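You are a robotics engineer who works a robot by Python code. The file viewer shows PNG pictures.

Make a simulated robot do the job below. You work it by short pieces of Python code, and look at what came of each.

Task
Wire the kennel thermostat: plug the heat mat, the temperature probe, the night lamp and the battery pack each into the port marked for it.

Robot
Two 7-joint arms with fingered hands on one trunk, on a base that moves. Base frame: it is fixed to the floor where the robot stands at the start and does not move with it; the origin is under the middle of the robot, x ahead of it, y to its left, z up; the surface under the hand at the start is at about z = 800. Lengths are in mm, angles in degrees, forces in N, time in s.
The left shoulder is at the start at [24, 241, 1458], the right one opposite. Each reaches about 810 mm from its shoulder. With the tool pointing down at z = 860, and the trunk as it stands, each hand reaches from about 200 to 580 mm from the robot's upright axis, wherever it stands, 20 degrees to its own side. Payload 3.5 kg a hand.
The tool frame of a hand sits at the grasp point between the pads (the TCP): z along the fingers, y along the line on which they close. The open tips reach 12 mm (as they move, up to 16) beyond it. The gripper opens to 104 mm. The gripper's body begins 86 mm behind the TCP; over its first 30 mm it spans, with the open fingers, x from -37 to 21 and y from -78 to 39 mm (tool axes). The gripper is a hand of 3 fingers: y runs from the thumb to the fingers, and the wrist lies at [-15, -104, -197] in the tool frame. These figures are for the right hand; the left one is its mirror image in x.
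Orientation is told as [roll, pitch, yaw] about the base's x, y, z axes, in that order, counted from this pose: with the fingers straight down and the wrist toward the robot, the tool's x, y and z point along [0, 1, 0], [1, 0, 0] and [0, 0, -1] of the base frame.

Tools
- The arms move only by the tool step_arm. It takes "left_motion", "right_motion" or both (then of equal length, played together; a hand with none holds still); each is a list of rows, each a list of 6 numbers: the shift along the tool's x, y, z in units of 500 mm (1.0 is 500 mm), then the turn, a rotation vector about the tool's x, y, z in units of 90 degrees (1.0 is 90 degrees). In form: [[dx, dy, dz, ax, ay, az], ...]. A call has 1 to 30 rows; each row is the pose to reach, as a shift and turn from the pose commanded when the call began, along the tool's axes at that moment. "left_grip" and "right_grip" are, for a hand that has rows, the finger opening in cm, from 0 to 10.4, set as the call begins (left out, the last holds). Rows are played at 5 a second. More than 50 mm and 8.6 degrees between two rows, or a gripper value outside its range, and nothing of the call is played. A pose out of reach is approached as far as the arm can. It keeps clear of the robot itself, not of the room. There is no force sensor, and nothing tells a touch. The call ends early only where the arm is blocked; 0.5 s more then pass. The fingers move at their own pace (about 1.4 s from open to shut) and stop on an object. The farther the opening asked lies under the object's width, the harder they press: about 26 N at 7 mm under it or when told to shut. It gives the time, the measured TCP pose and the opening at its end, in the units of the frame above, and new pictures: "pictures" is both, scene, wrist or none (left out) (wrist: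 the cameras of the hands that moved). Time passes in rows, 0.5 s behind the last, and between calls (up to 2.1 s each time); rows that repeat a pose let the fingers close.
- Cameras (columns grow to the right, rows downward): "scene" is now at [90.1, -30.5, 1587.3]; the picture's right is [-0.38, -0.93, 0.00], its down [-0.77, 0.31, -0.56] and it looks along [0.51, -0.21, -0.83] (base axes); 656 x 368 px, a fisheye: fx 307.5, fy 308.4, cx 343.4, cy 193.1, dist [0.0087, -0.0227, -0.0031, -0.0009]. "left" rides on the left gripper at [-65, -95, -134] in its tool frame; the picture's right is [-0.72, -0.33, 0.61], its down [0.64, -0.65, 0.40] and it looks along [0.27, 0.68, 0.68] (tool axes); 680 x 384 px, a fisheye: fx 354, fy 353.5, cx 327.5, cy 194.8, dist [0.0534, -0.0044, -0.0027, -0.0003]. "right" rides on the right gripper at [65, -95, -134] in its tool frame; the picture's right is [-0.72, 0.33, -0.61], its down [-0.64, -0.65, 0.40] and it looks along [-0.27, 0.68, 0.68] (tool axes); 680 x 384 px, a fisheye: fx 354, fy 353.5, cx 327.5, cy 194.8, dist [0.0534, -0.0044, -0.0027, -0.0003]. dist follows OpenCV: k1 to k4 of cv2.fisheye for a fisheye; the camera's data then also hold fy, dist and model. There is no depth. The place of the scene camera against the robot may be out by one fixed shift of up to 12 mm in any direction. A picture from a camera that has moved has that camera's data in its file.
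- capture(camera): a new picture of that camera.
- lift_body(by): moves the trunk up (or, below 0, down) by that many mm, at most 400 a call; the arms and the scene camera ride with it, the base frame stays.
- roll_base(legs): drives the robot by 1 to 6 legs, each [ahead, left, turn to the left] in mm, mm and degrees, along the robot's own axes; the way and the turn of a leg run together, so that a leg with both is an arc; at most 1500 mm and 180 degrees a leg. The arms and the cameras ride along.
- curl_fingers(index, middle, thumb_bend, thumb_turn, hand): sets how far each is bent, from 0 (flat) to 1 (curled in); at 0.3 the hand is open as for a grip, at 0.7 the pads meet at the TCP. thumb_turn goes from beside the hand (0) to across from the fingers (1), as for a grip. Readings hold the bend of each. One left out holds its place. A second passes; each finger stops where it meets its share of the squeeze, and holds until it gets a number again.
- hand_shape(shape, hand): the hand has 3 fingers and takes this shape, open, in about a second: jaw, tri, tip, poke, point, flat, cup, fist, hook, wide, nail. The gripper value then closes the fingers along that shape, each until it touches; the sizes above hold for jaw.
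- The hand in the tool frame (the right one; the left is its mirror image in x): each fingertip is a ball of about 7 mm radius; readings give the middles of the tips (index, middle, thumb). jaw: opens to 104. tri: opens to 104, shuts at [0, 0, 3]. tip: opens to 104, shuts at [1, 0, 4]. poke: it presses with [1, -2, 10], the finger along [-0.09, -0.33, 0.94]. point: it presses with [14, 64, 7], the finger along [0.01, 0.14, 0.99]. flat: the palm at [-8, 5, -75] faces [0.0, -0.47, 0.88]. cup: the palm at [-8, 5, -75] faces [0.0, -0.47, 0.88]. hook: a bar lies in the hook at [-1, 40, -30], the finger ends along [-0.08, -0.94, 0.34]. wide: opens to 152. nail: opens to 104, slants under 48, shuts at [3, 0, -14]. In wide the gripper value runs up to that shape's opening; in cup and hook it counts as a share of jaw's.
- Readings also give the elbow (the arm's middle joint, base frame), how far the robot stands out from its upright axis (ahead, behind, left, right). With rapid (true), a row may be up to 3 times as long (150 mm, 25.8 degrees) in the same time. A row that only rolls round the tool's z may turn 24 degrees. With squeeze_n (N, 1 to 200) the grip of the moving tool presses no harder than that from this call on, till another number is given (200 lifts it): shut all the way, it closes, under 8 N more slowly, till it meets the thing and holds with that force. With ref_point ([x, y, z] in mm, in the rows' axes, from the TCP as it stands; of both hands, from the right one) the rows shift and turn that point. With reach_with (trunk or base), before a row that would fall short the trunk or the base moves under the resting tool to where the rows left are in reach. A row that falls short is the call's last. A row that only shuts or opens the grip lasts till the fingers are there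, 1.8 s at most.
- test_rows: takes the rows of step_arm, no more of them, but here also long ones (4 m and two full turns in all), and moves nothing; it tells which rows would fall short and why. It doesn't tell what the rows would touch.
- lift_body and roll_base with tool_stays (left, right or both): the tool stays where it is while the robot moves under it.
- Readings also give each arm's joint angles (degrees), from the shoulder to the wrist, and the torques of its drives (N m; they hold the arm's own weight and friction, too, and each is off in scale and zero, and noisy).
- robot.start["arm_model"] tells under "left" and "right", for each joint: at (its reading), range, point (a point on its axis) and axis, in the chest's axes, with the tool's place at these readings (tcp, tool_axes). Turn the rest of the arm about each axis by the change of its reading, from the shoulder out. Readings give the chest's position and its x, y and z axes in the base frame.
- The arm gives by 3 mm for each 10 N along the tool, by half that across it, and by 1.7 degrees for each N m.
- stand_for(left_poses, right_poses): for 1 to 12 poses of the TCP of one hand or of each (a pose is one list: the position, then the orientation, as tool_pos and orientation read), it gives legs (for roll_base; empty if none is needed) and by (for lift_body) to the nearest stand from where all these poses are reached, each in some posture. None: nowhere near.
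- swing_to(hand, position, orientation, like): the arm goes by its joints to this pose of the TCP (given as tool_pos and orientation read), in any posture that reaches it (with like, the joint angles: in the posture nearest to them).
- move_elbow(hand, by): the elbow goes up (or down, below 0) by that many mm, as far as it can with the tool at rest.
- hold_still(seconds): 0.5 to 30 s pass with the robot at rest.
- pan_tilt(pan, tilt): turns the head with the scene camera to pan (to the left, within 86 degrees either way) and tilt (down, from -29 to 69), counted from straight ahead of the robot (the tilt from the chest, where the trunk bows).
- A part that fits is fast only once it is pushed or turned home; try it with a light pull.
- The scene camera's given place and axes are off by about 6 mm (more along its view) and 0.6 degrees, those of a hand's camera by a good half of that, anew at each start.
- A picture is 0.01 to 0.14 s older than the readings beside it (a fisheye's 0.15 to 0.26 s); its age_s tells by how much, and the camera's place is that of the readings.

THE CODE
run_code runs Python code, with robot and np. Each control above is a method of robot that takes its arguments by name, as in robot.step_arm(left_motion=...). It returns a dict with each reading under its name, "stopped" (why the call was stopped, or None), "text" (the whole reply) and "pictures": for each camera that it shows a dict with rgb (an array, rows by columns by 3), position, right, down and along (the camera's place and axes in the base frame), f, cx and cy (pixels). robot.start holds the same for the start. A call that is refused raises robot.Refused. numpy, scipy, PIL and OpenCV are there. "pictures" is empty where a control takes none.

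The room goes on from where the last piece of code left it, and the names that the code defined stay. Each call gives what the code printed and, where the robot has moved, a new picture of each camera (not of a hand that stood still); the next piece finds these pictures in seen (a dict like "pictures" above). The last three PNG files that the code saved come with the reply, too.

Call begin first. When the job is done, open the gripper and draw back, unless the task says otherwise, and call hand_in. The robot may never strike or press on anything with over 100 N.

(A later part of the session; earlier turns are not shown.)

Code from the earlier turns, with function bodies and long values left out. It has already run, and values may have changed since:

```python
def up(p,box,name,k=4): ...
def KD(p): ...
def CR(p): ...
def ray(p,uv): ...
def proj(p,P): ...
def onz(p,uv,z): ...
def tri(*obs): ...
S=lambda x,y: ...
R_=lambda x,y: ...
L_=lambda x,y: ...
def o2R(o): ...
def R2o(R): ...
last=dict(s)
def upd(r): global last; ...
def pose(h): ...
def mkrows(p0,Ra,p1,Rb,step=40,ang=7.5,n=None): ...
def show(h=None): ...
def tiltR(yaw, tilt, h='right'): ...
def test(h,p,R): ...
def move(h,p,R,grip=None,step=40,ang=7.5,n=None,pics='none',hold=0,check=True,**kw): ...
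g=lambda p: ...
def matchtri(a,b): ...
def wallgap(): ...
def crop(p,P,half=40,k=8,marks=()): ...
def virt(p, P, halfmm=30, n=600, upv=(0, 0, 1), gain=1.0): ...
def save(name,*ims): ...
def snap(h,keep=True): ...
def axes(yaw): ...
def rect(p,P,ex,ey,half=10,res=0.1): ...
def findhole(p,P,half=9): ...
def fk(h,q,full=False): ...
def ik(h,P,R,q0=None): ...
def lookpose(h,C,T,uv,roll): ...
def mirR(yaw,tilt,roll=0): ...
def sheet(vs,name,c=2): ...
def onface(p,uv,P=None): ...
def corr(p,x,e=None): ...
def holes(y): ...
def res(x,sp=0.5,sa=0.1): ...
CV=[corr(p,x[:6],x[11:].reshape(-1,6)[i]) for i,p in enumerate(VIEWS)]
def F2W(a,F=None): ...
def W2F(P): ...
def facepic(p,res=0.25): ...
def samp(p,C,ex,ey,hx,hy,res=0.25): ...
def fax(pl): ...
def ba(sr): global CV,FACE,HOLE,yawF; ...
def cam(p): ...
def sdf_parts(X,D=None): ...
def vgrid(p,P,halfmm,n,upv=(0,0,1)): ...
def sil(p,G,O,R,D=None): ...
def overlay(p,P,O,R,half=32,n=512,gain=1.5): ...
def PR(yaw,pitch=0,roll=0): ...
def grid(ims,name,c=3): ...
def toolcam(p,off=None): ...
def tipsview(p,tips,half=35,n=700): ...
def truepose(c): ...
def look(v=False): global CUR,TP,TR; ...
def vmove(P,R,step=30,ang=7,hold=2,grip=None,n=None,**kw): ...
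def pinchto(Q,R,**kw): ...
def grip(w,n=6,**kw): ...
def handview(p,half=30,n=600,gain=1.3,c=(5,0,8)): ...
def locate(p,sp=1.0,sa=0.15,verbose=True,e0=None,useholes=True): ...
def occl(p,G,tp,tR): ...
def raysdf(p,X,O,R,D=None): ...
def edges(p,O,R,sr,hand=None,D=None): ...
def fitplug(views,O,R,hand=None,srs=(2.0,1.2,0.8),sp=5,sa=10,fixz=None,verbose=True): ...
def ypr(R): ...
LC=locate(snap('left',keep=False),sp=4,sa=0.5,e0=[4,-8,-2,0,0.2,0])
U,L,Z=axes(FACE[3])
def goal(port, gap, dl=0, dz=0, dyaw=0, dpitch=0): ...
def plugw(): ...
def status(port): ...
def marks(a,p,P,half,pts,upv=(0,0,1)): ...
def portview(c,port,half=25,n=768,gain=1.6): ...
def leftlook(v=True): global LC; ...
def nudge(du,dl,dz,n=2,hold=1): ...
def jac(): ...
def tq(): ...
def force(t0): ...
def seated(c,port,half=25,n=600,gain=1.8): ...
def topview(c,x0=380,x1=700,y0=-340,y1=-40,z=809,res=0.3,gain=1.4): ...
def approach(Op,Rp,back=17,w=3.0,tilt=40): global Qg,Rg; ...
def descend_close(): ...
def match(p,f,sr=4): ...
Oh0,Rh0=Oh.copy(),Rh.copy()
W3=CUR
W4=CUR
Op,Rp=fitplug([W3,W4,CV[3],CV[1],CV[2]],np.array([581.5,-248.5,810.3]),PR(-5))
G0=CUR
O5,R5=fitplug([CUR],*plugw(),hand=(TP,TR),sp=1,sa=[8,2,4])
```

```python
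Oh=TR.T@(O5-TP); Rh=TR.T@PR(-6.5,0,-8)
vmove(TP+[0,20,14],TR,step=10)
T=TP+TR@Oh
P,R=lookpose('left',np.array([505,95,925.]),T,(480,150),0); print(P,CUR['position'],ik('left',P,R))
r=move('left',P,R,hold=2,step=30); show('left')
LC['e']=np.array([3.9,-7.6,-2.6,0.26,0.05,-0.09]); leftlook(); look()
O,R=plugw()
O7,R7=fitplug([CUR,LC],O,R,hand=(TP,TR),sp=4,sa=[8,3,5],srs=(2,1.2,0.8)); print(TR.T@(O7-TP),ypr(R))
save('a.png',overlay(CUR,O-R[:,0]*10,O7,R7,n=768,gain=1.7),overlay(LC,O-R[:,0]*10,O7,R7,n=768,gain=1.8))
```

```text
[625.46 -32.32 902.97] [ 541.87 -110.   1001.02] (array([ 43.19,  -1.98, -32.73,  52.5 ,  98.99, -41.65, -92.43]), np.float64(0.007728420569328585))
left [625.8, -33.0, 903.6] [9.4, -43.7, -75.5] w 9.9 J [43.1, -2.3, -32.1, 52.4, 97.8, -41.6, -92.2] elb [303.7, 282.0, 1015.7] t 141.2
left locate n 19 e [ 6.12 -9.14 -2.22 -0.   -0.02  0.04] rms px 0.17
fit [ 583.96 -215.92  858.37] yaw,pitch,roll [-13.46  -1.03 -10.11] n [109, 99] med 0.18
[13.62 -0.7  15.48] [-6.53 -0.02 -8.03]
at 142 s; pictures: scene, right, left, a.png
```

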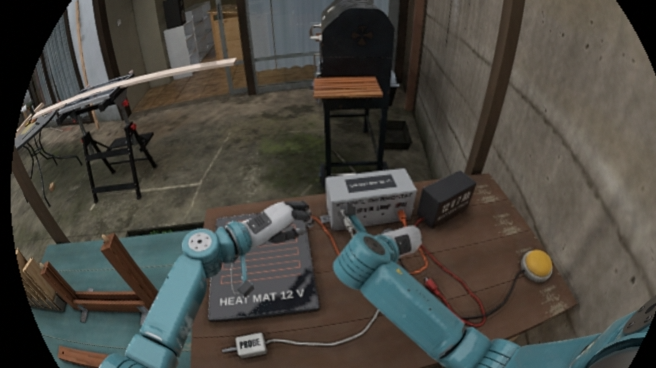

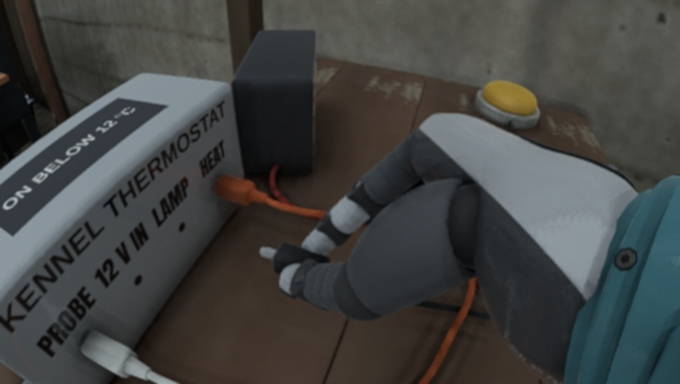

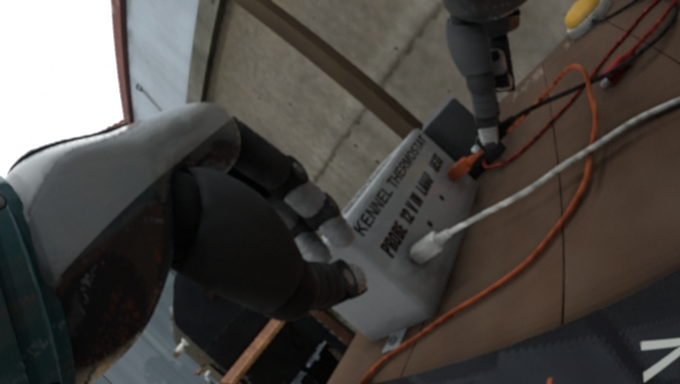

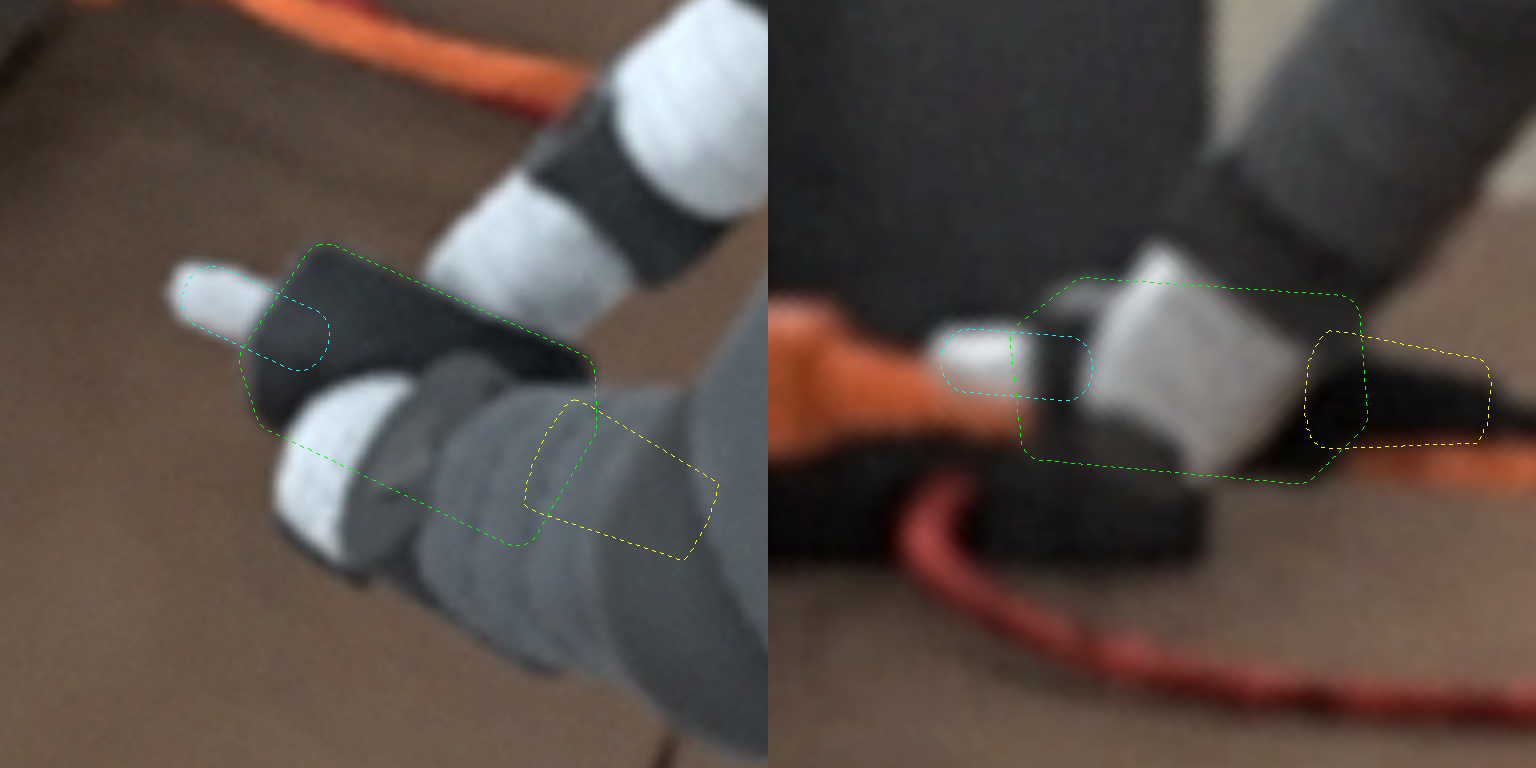

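```python
print(last['right_fingertips'],last['right_bend'],last['right_grip_width']); M0=CUR
r=upd(robot.hold_still(seconds=1.5)); look(); print(last['right_fingertips'],last['right_bend'],last['right_grip_width'])
save('a.png',handview(G0,gain=1.8),handview(M0,gain=1.8),handview(CUR,gain=1.8))
```

```text
[[1.9, 10.1, 4.8], [-8.7, -2.1, -58.7], [2.6, -13.2, 2.8]] [0.66, 1.0, 0.67, 1.0] 4.6
[[1.9, 10.1, 4.8], [-8.7, -2.1, -58.7], [4.0, -12.9, 4.0]] [0.66, 1.0, 0.67, 1.0] 3.8
at 143 s; pictures: scene, a.png
```

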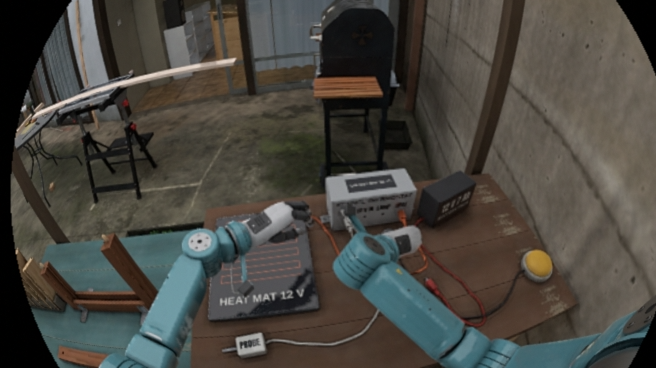

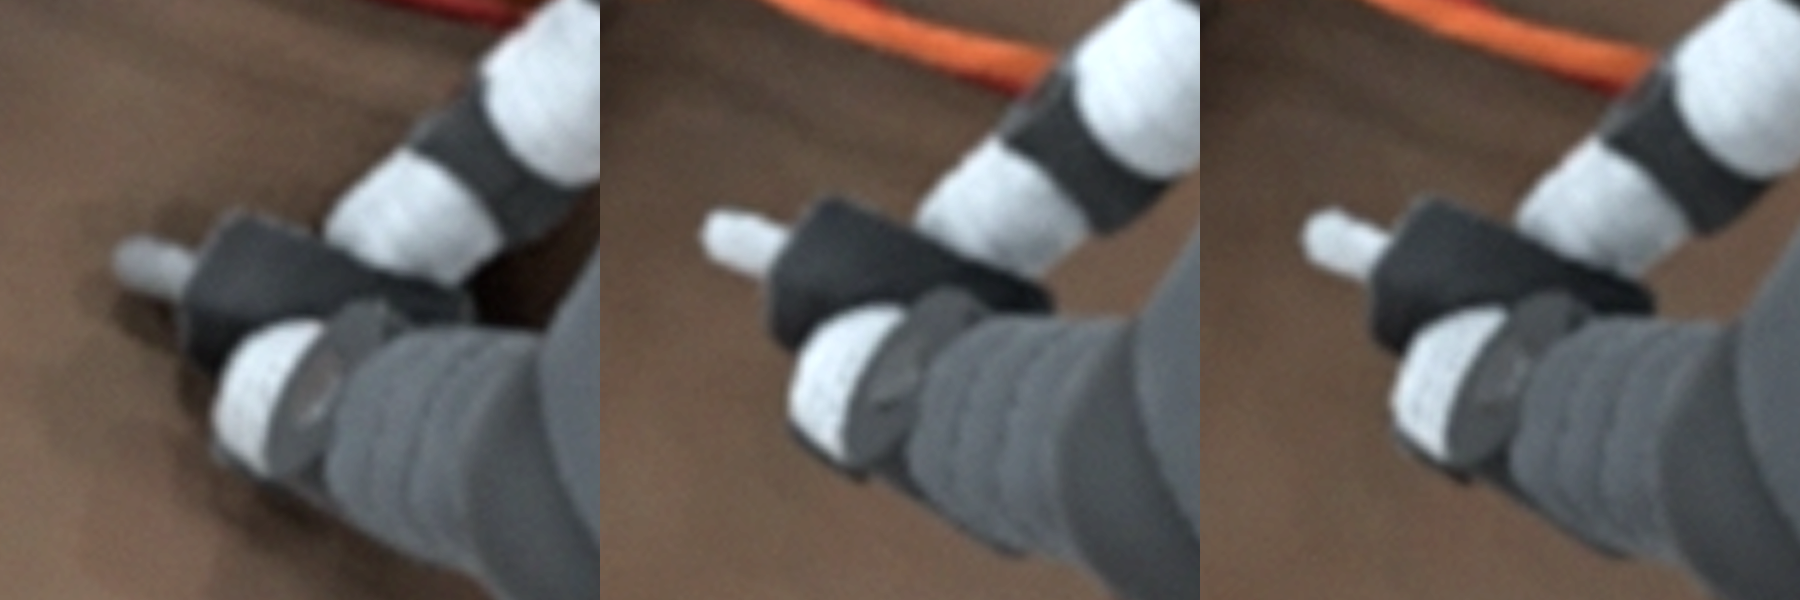

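```python
O7,R7=fitplug([CUR,LC],O7,R7,hand=(TP,TR),sp=1,sa=[8,1.5,3],srs=(0.8,0.8))
Oh=TR.T@(O7+R7[:,0]*0.3+Z*0.2-TP); Rh=TR.T@R7; ROLL=ypr(R7)[2]; M0=CUR; print(Oh,R2o(goal('lamp',5,dyaw=-1.5)[1]))
pl,Rl=pose('left'); r=move('left',pl+[-10,50,5],Rl,step=30)
for gap,dz in ((25,3),(8,0)):
    vmove(*goal('lamp',gap,dz=dz,dyaw=-1.5),step=12); e=status('lamp')
nudge(-4.5-e[0],-0.8*e[1],-0.8*e[2]); e=status('lamp')
leftlook()
save('a.png',portview(CUR,'lamp',gain=1.9),portview(LC,'lamp',gain=1.9)); save('b.png',handview(M0,gain=1.8),handview(CUR,gain=1.8))
```

```text
fit [ 584.07 -215.78  858.38] yaw,pitch,roll [-12.8   -1.01 -10.89] n [111, 99] med 0.17
[14.08 -0.75 15.58] [ 40.94  -2.3  -95.89]
tip (in,left,up) [-25.59   0.29   4.06] yaw,pitch [-1.16 -0.24] n 25 w 3.9
tip (in,left,up) [-8.84  0.07  0.09] yaw,pitch [-1.72  0.4 ] n 24 w 3.9
tip (in,left,up) [-5.47 -0.13 -0.45] yaw,pitch [-1.7   0.32] n 24 w 3.9
left locate n 17 e [  5.27 -10.17  -1.89   0.07  -0.03   0.02] rms px 0.17
at 148 s; pictures: scene, right, left, a.png, b.png
```

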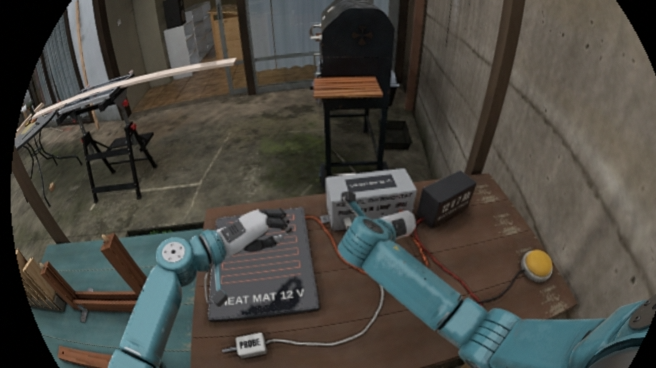

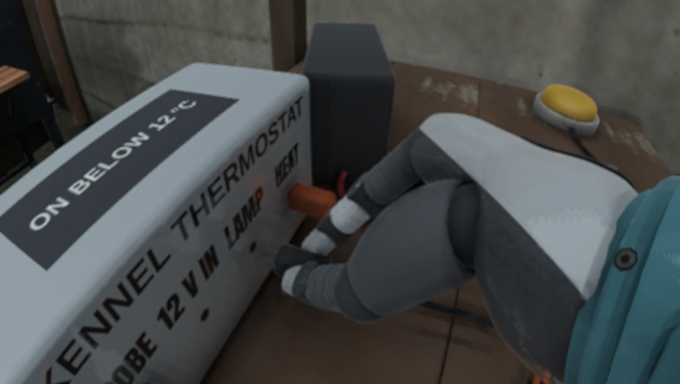

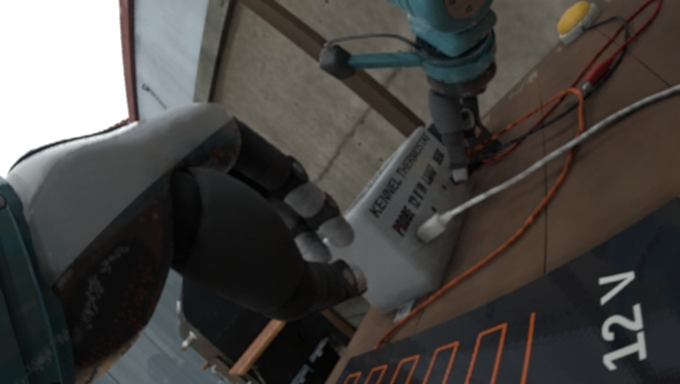

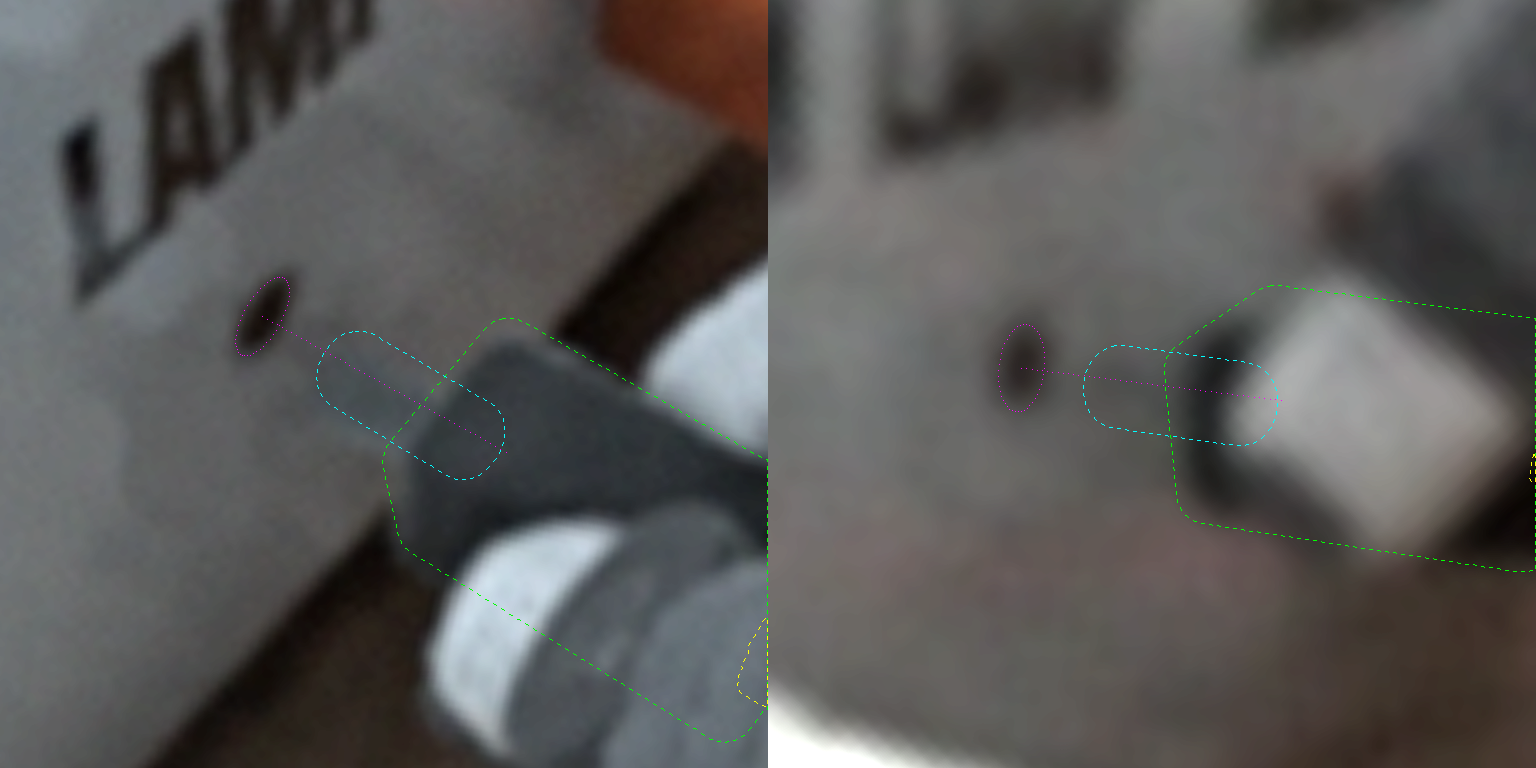

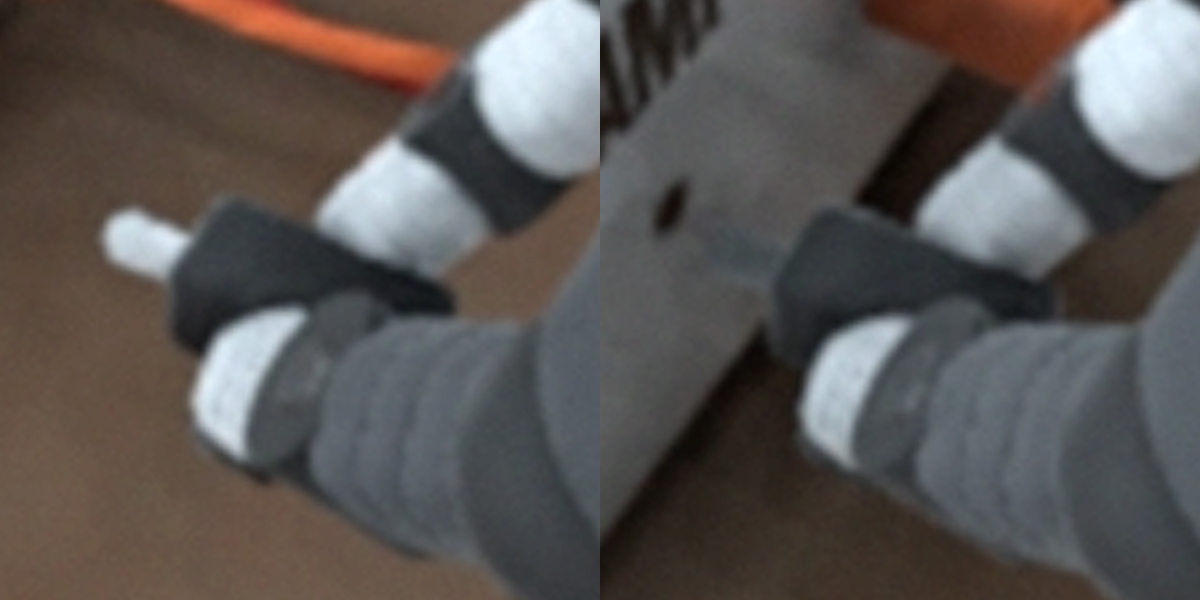

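```python
def refit(sp=(0.7,2,0.5),sa=(8,1.5,6),srs=(1.5,1,0.8)):
    global Oh,Rh
    O,R=fitplug([CUR],*plugw(),hand=(TP,TR),sp=list(sp),sa=list(sa),srs=srs); Oh=TR.T@(O-TP); Rh=TR.T@R; print(Oh)
O,R=plugw(); R=PR(ypr(R)[0]+4,0,-6); O=O+L*1.1-Z*0.3-U*0.2; Oh=TR.T@(O-TP); Rh=TR.T@R
refit(); e=status('lamp'); a=portview(CUR,'lamp',gain=1.9)
vmove(*goal('lamp',3.5),n=3); refit(); e=status('lamp')
save('a.png',a,portview(CUR,'lamp',gain=1.9)); print(last['right_fingertips'])
```

```text
fit [ 639.93 -232.05  841.59] yaw,pitch,roll [-7.02  0.17 -0.42] n [102] med 0.12
[13.19 -2.18 15.15]
tip (in,left,up) [-6.49  1.8  -0.79] yaw,pitch [1.78 0.17] n 24 w 3.9
fit [ 643.48 -234.74  842.02] yaw,pitch,roll [ -7.99   0.15 -14.86] n [109] med 0.09
[13.02 -2.29 15.31]
tip (in,left,up) [-2.56 -0.47 -0.36] yaw,pitch [0.81 0.15] n 24 w 3.9
[[1.9, 10.1, 4.8], [-8.7, -2.1, -58.7], [3.3, -12.9, 3.7]]
at 149 s; pictures: scene, right, a.png
```

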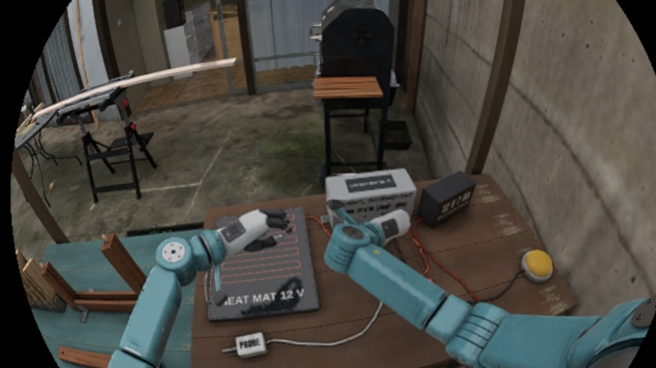

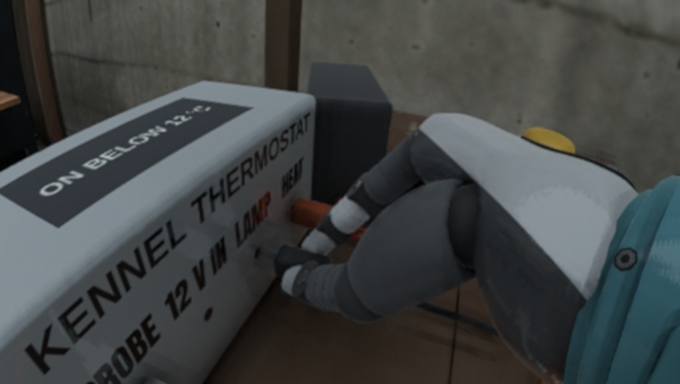

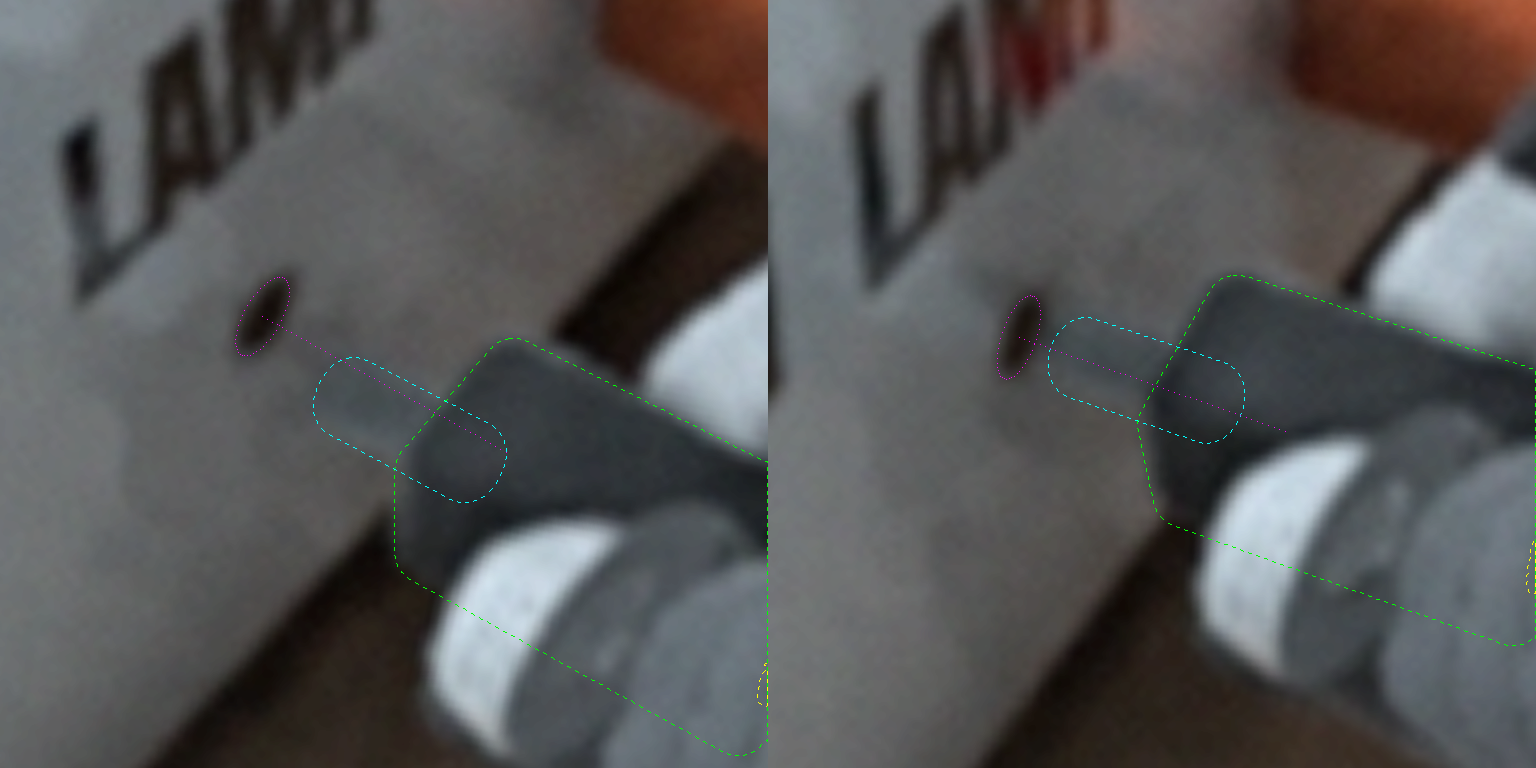

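```python
ROLL=-12; t1=tq(); ims=[]
for d,dl,dz in ((4,0.3,0.3),(3,0,0),(3,0,0)):
    nudge(d,dl,dz,n=4); e=status('lamp'); print(tq(),force(t1))
    ims+=[portview(CUR,'lamp',n=600,gain=1.9)]
    if force(t1)[0]>12: break
grid(ims,'a.png',3)
```

```text
tip (in,left,up) [0.89 0.29 0.3 ] yaw,pitch [0.77 0.19] n 23 w 3.9
[16.66 -0.84  0.9   5.25 -0.94  0.45 -0.06] [1.64 0.22 0.41]
tip (in,left,up) [3.34 0.86 0.08] yaw,pitch [0.79 0.12] n 22 w 4.0
[18.31 -0.3   1.42  5.4  -1.1   0.76 -0.01] [ 4.55 -0.43  0.41]
tip (in,left,up) [ 5.07  0.65 -0.17] yaw,pitch [0.68 0.04] n 22 w 3.9
[19.05  0.49  1.72  5.53 -1.03  1.57 -0.04] [10.14 -0.77 -1.85]
at 153 s; pictures: scene, right, a.png
```

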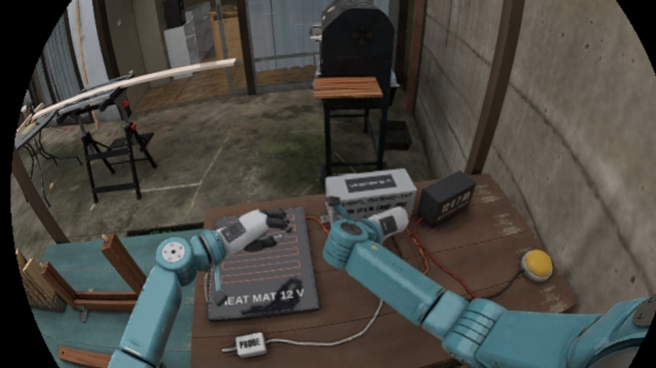

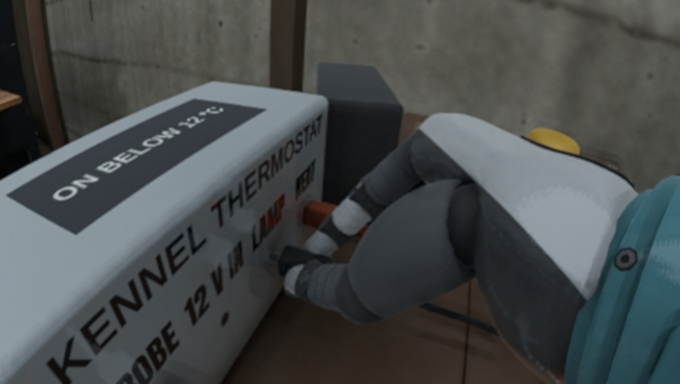

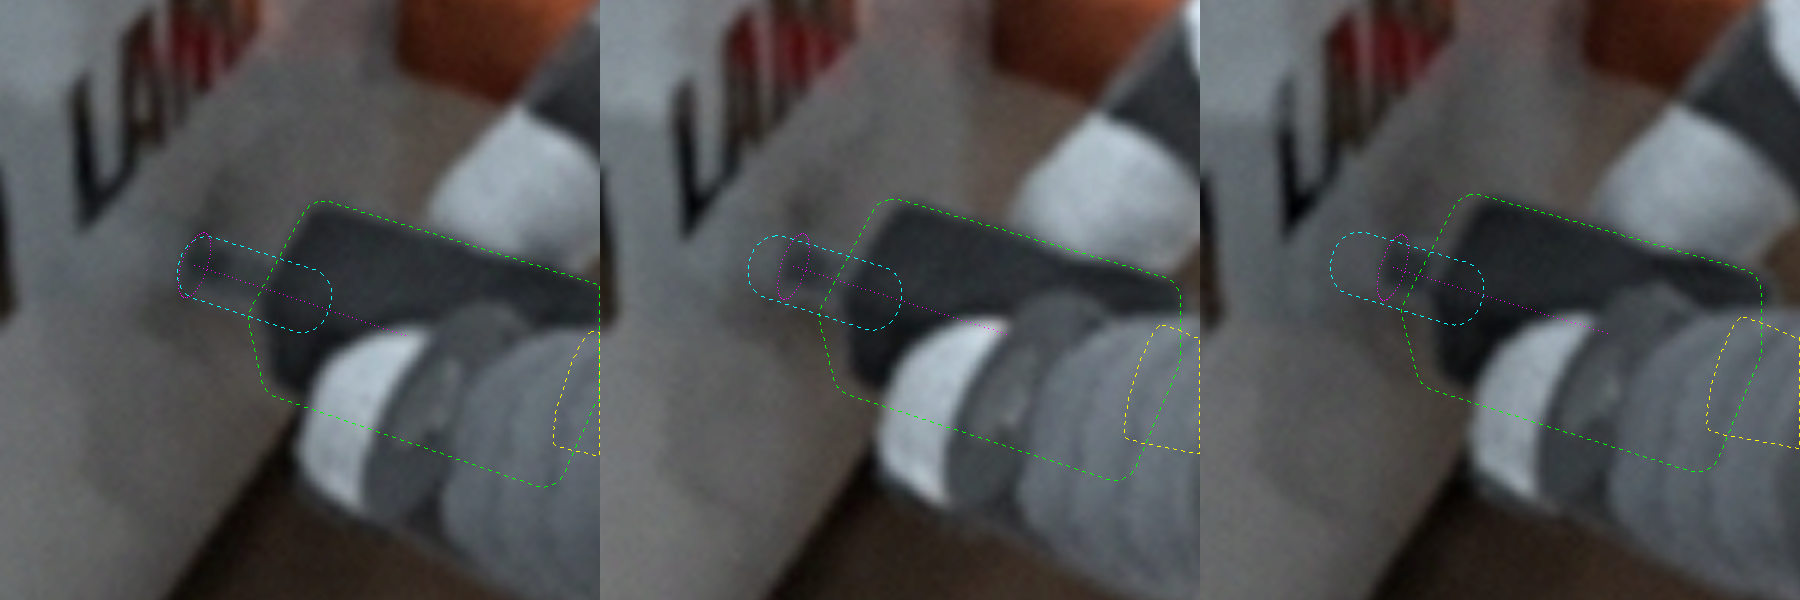

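```python
ims=[]
for d,dl in ((3,-0.3),(3,0),(2.5,0),(2.5,0),(2,0),(2,0)):
    nudge(d,dl,0,n=4); e=status('lamp'); print(tq(),force(t1))
    ims+=[seated(CUR,'lamp',n=600,gain=2.0)]
    if force(t1)[0]>22: break
grid(ims,'a.png',3)
```

```text
tip (in,left,up) [ 6.23 -0.04  0.36] yaw,pitch [ 0.7  -0.01] n 22 w 3.9
[20.33 -0.02  1.27  5.49 -1.23  1.71  0.03] [10.73 -0.35 -0.92]
tip (in,left,up) [ 9.41 -0.01  0.69] yaw,pitch [0.65 0.02] n 20 w 3.9
[21.22 -0.5   1.46  5.38 -1.14  1.92  0.07] [12.03  0.03 -1.34]
tip (in,left,up) [10.98  0.21  0.92] yaw,pitch [ 0.62 -0.02] n 19 w 3.9
[22.37 -0.08  1.43  5.57 -1.36  2.62  0.12] [16.6  -0.17 -2.12]
tip (in,left,up) [11.49  0.39  0.54] yaw,pitch [ 0.54 -0.21] n 19 w 4.0
[26.08  0.46  1.82  5.73 -1.72  3.48  0.15] [23.16 -0.82 -2.26]
at 157 s; pictures: scene, right, a.png
```

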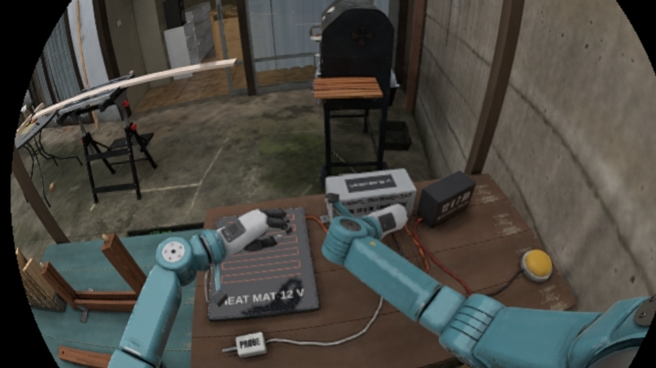

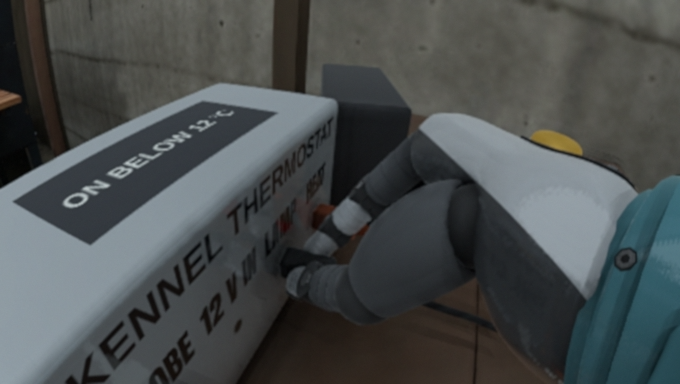

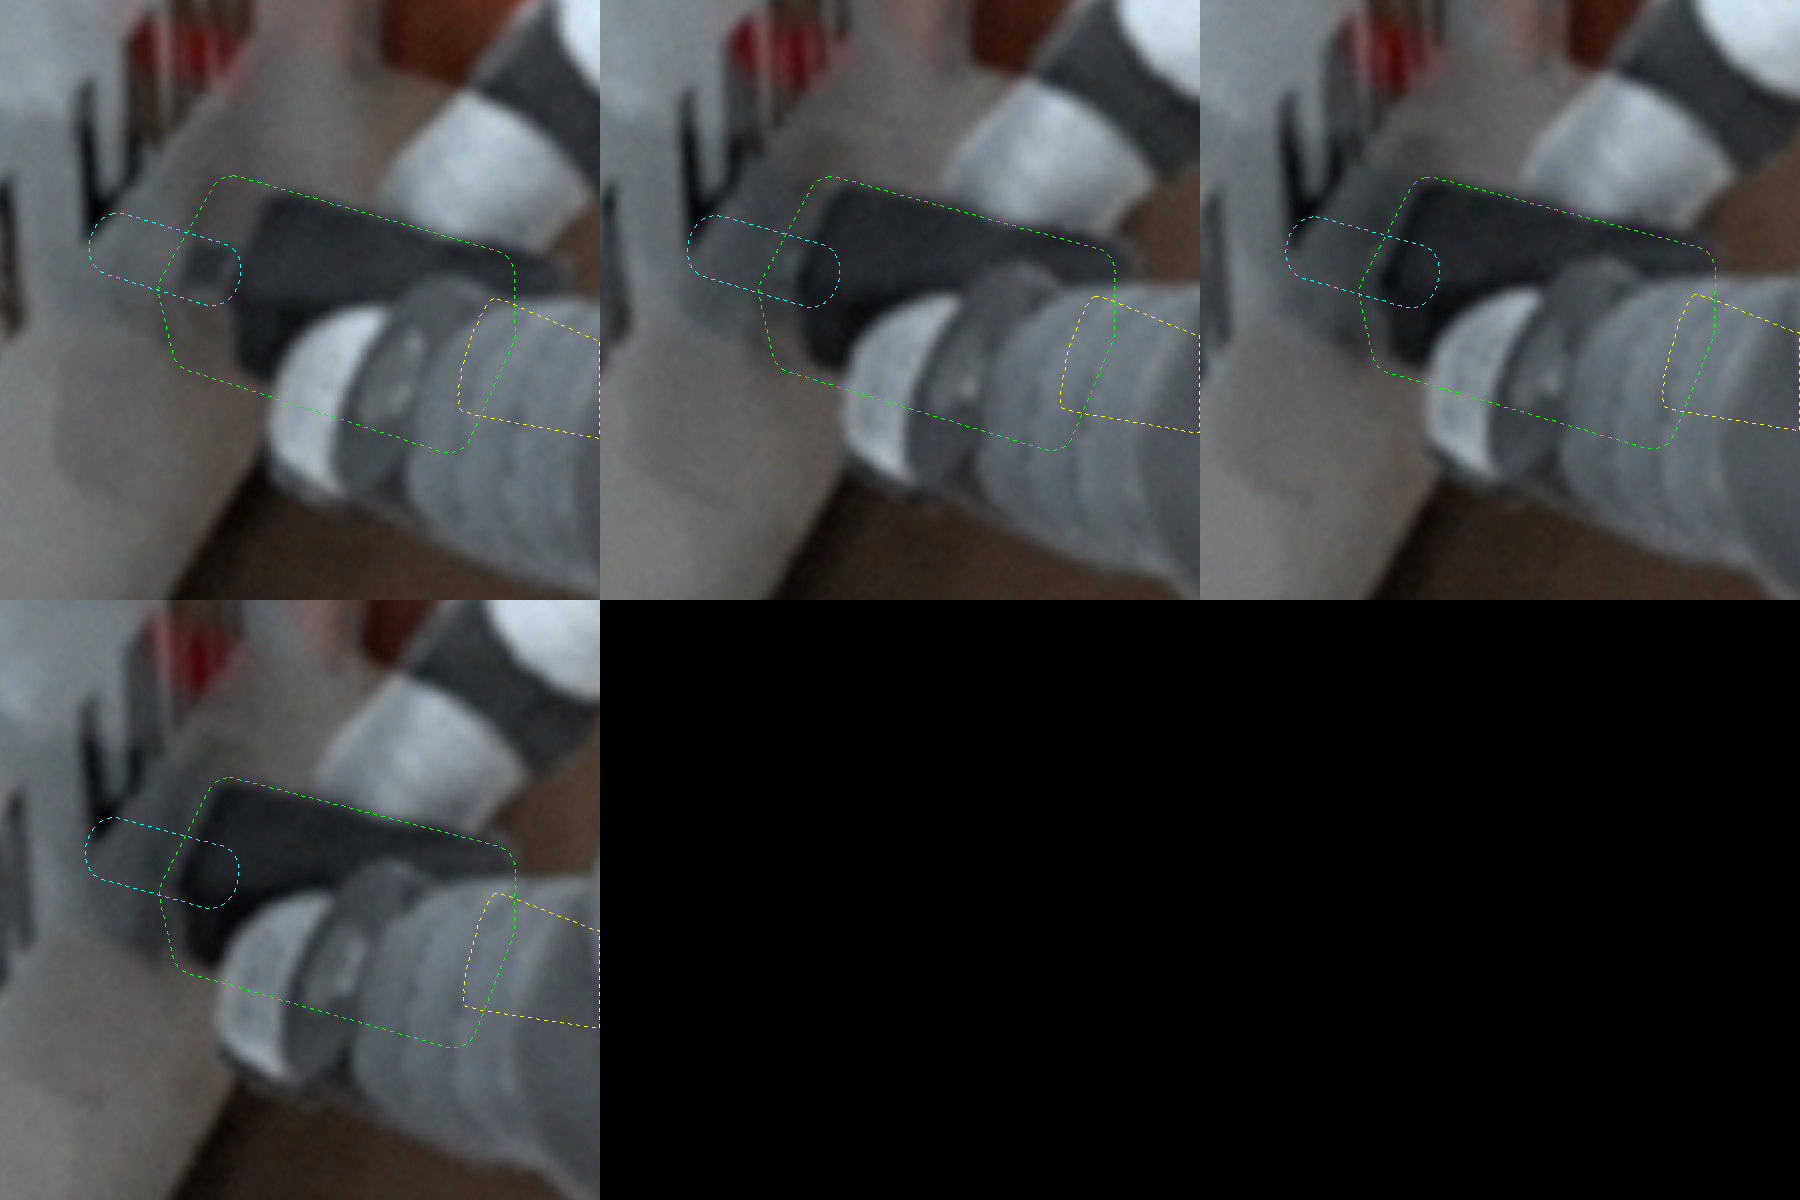

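```python
ims=[seated(CUR,'lamp',gain=2.0)]
for d in (-5,-3,-1.5,-1,-1):
    nudge(d,0,0,n=4); e=status('lamp'); F=force(t1); print(tq(),F)
    if F[0]<-1: break
ims.append(seated(CUR,'lamp',gain=2.0))
grip(2.6); ims.append(seated(CUR,'lamp',gain=2.0))
vmove(TP-U*12+Z*35+L*4,TR,step=10)
grid(ims,'a.png',3)
```

```text
tip (in,left,up) [10.91  0.5   0.65] yaw,pitch [ 0.61 -0.07] n 19 w 3.9
[21.82 -0.75  0.96  5.6  -1.35  1.98  0.08] [11.82  0.46 -0.21]
tip (in,left,up) [10.21  0.62  0.53] yaw,pitch [0.76 0.1 ] n 20 w 3.9
[18.14  0.02  1.05  5.29 -1.05  0.74  0.01] [ 4.66 -0.63  0.05]
tip (in,left,up) [9.59 0.64 0.89] yaw,pitch [0.84 0.15] n 20 w 5.0
[18.18 -0.49  1.4   5.41 -1.11  0.34  0.01] [ 1.92 -0.43  1.56]
tip (in,left,up) [9.25 0.75 0.46] yaw,pitch [0.87 0.21] n 20 w 4.7
[15.38 -0.94  1.19  4.9  -0.81 -0.38 -0.09] [-3.06 -0.31  1.22]
w 25.8 [[-0.7, 21.3, 4.1], [-9.5, -3.1, -47.7], [0.9, -20.7, 3.4]] [0.59, 0.93, 0.6, 1.0]
at 166 s; pictures: scene, right, a.png
```

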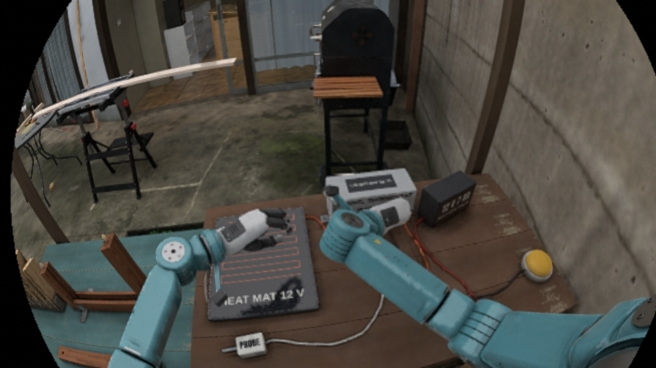

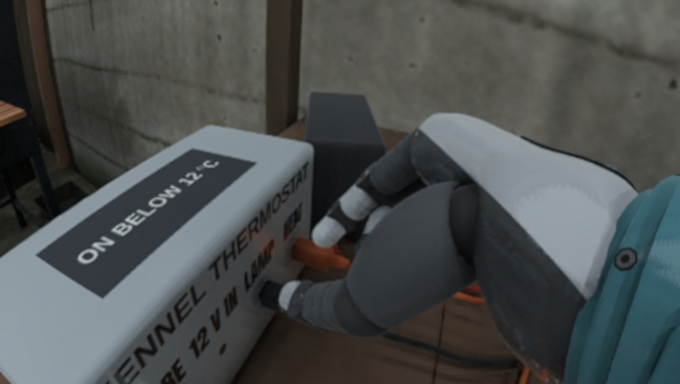

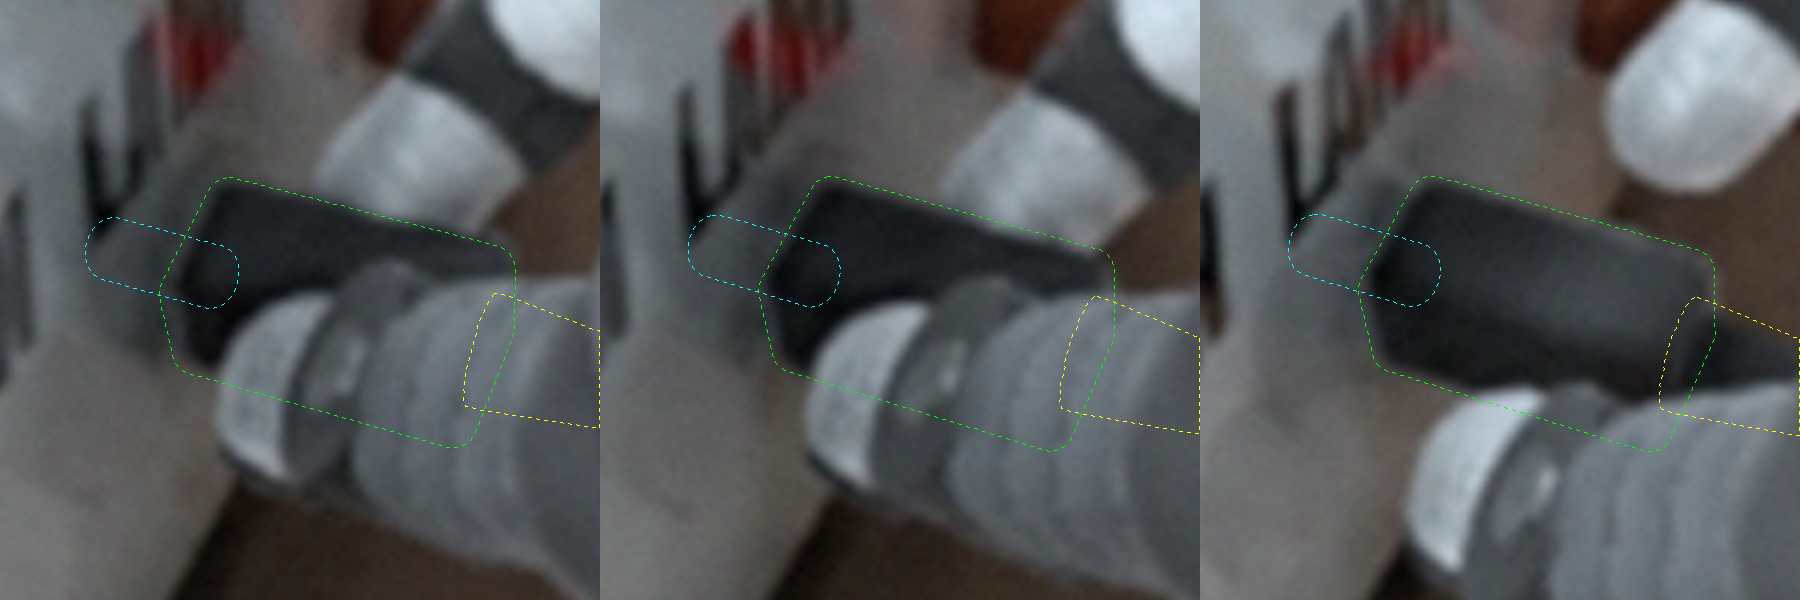

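```python
vmove(np.array([560,-240,905.]),mirR(-5,35,-2),step=25)
vmove(np.array([440,-285,900.]),mirR(15,25,12),step=25); W5=CUR
vmove(np.array([435,-265,880.]),mirR(12,35,-2),step=25); W6=CUR
show('right'); print(W5['n'],W6['n'],wallgap())
sheet([W5,W6],'a.png')
save('b.png',topview(W5,350,680,-380,-120),topview(W6,350,680,-380,-120))
```

```text
right [432.5, -266.1, 880.8] [34.7, -2.2, -78.4] w 25.5 J [-13.8, 27.0, -12.0, 134.1, -25.6, -86.2, 112.1] elb [42.3, -301.0, 974.4] t 169.5
12 15 153
at 170 s; pictures: scene, right, a.png, b.png
```

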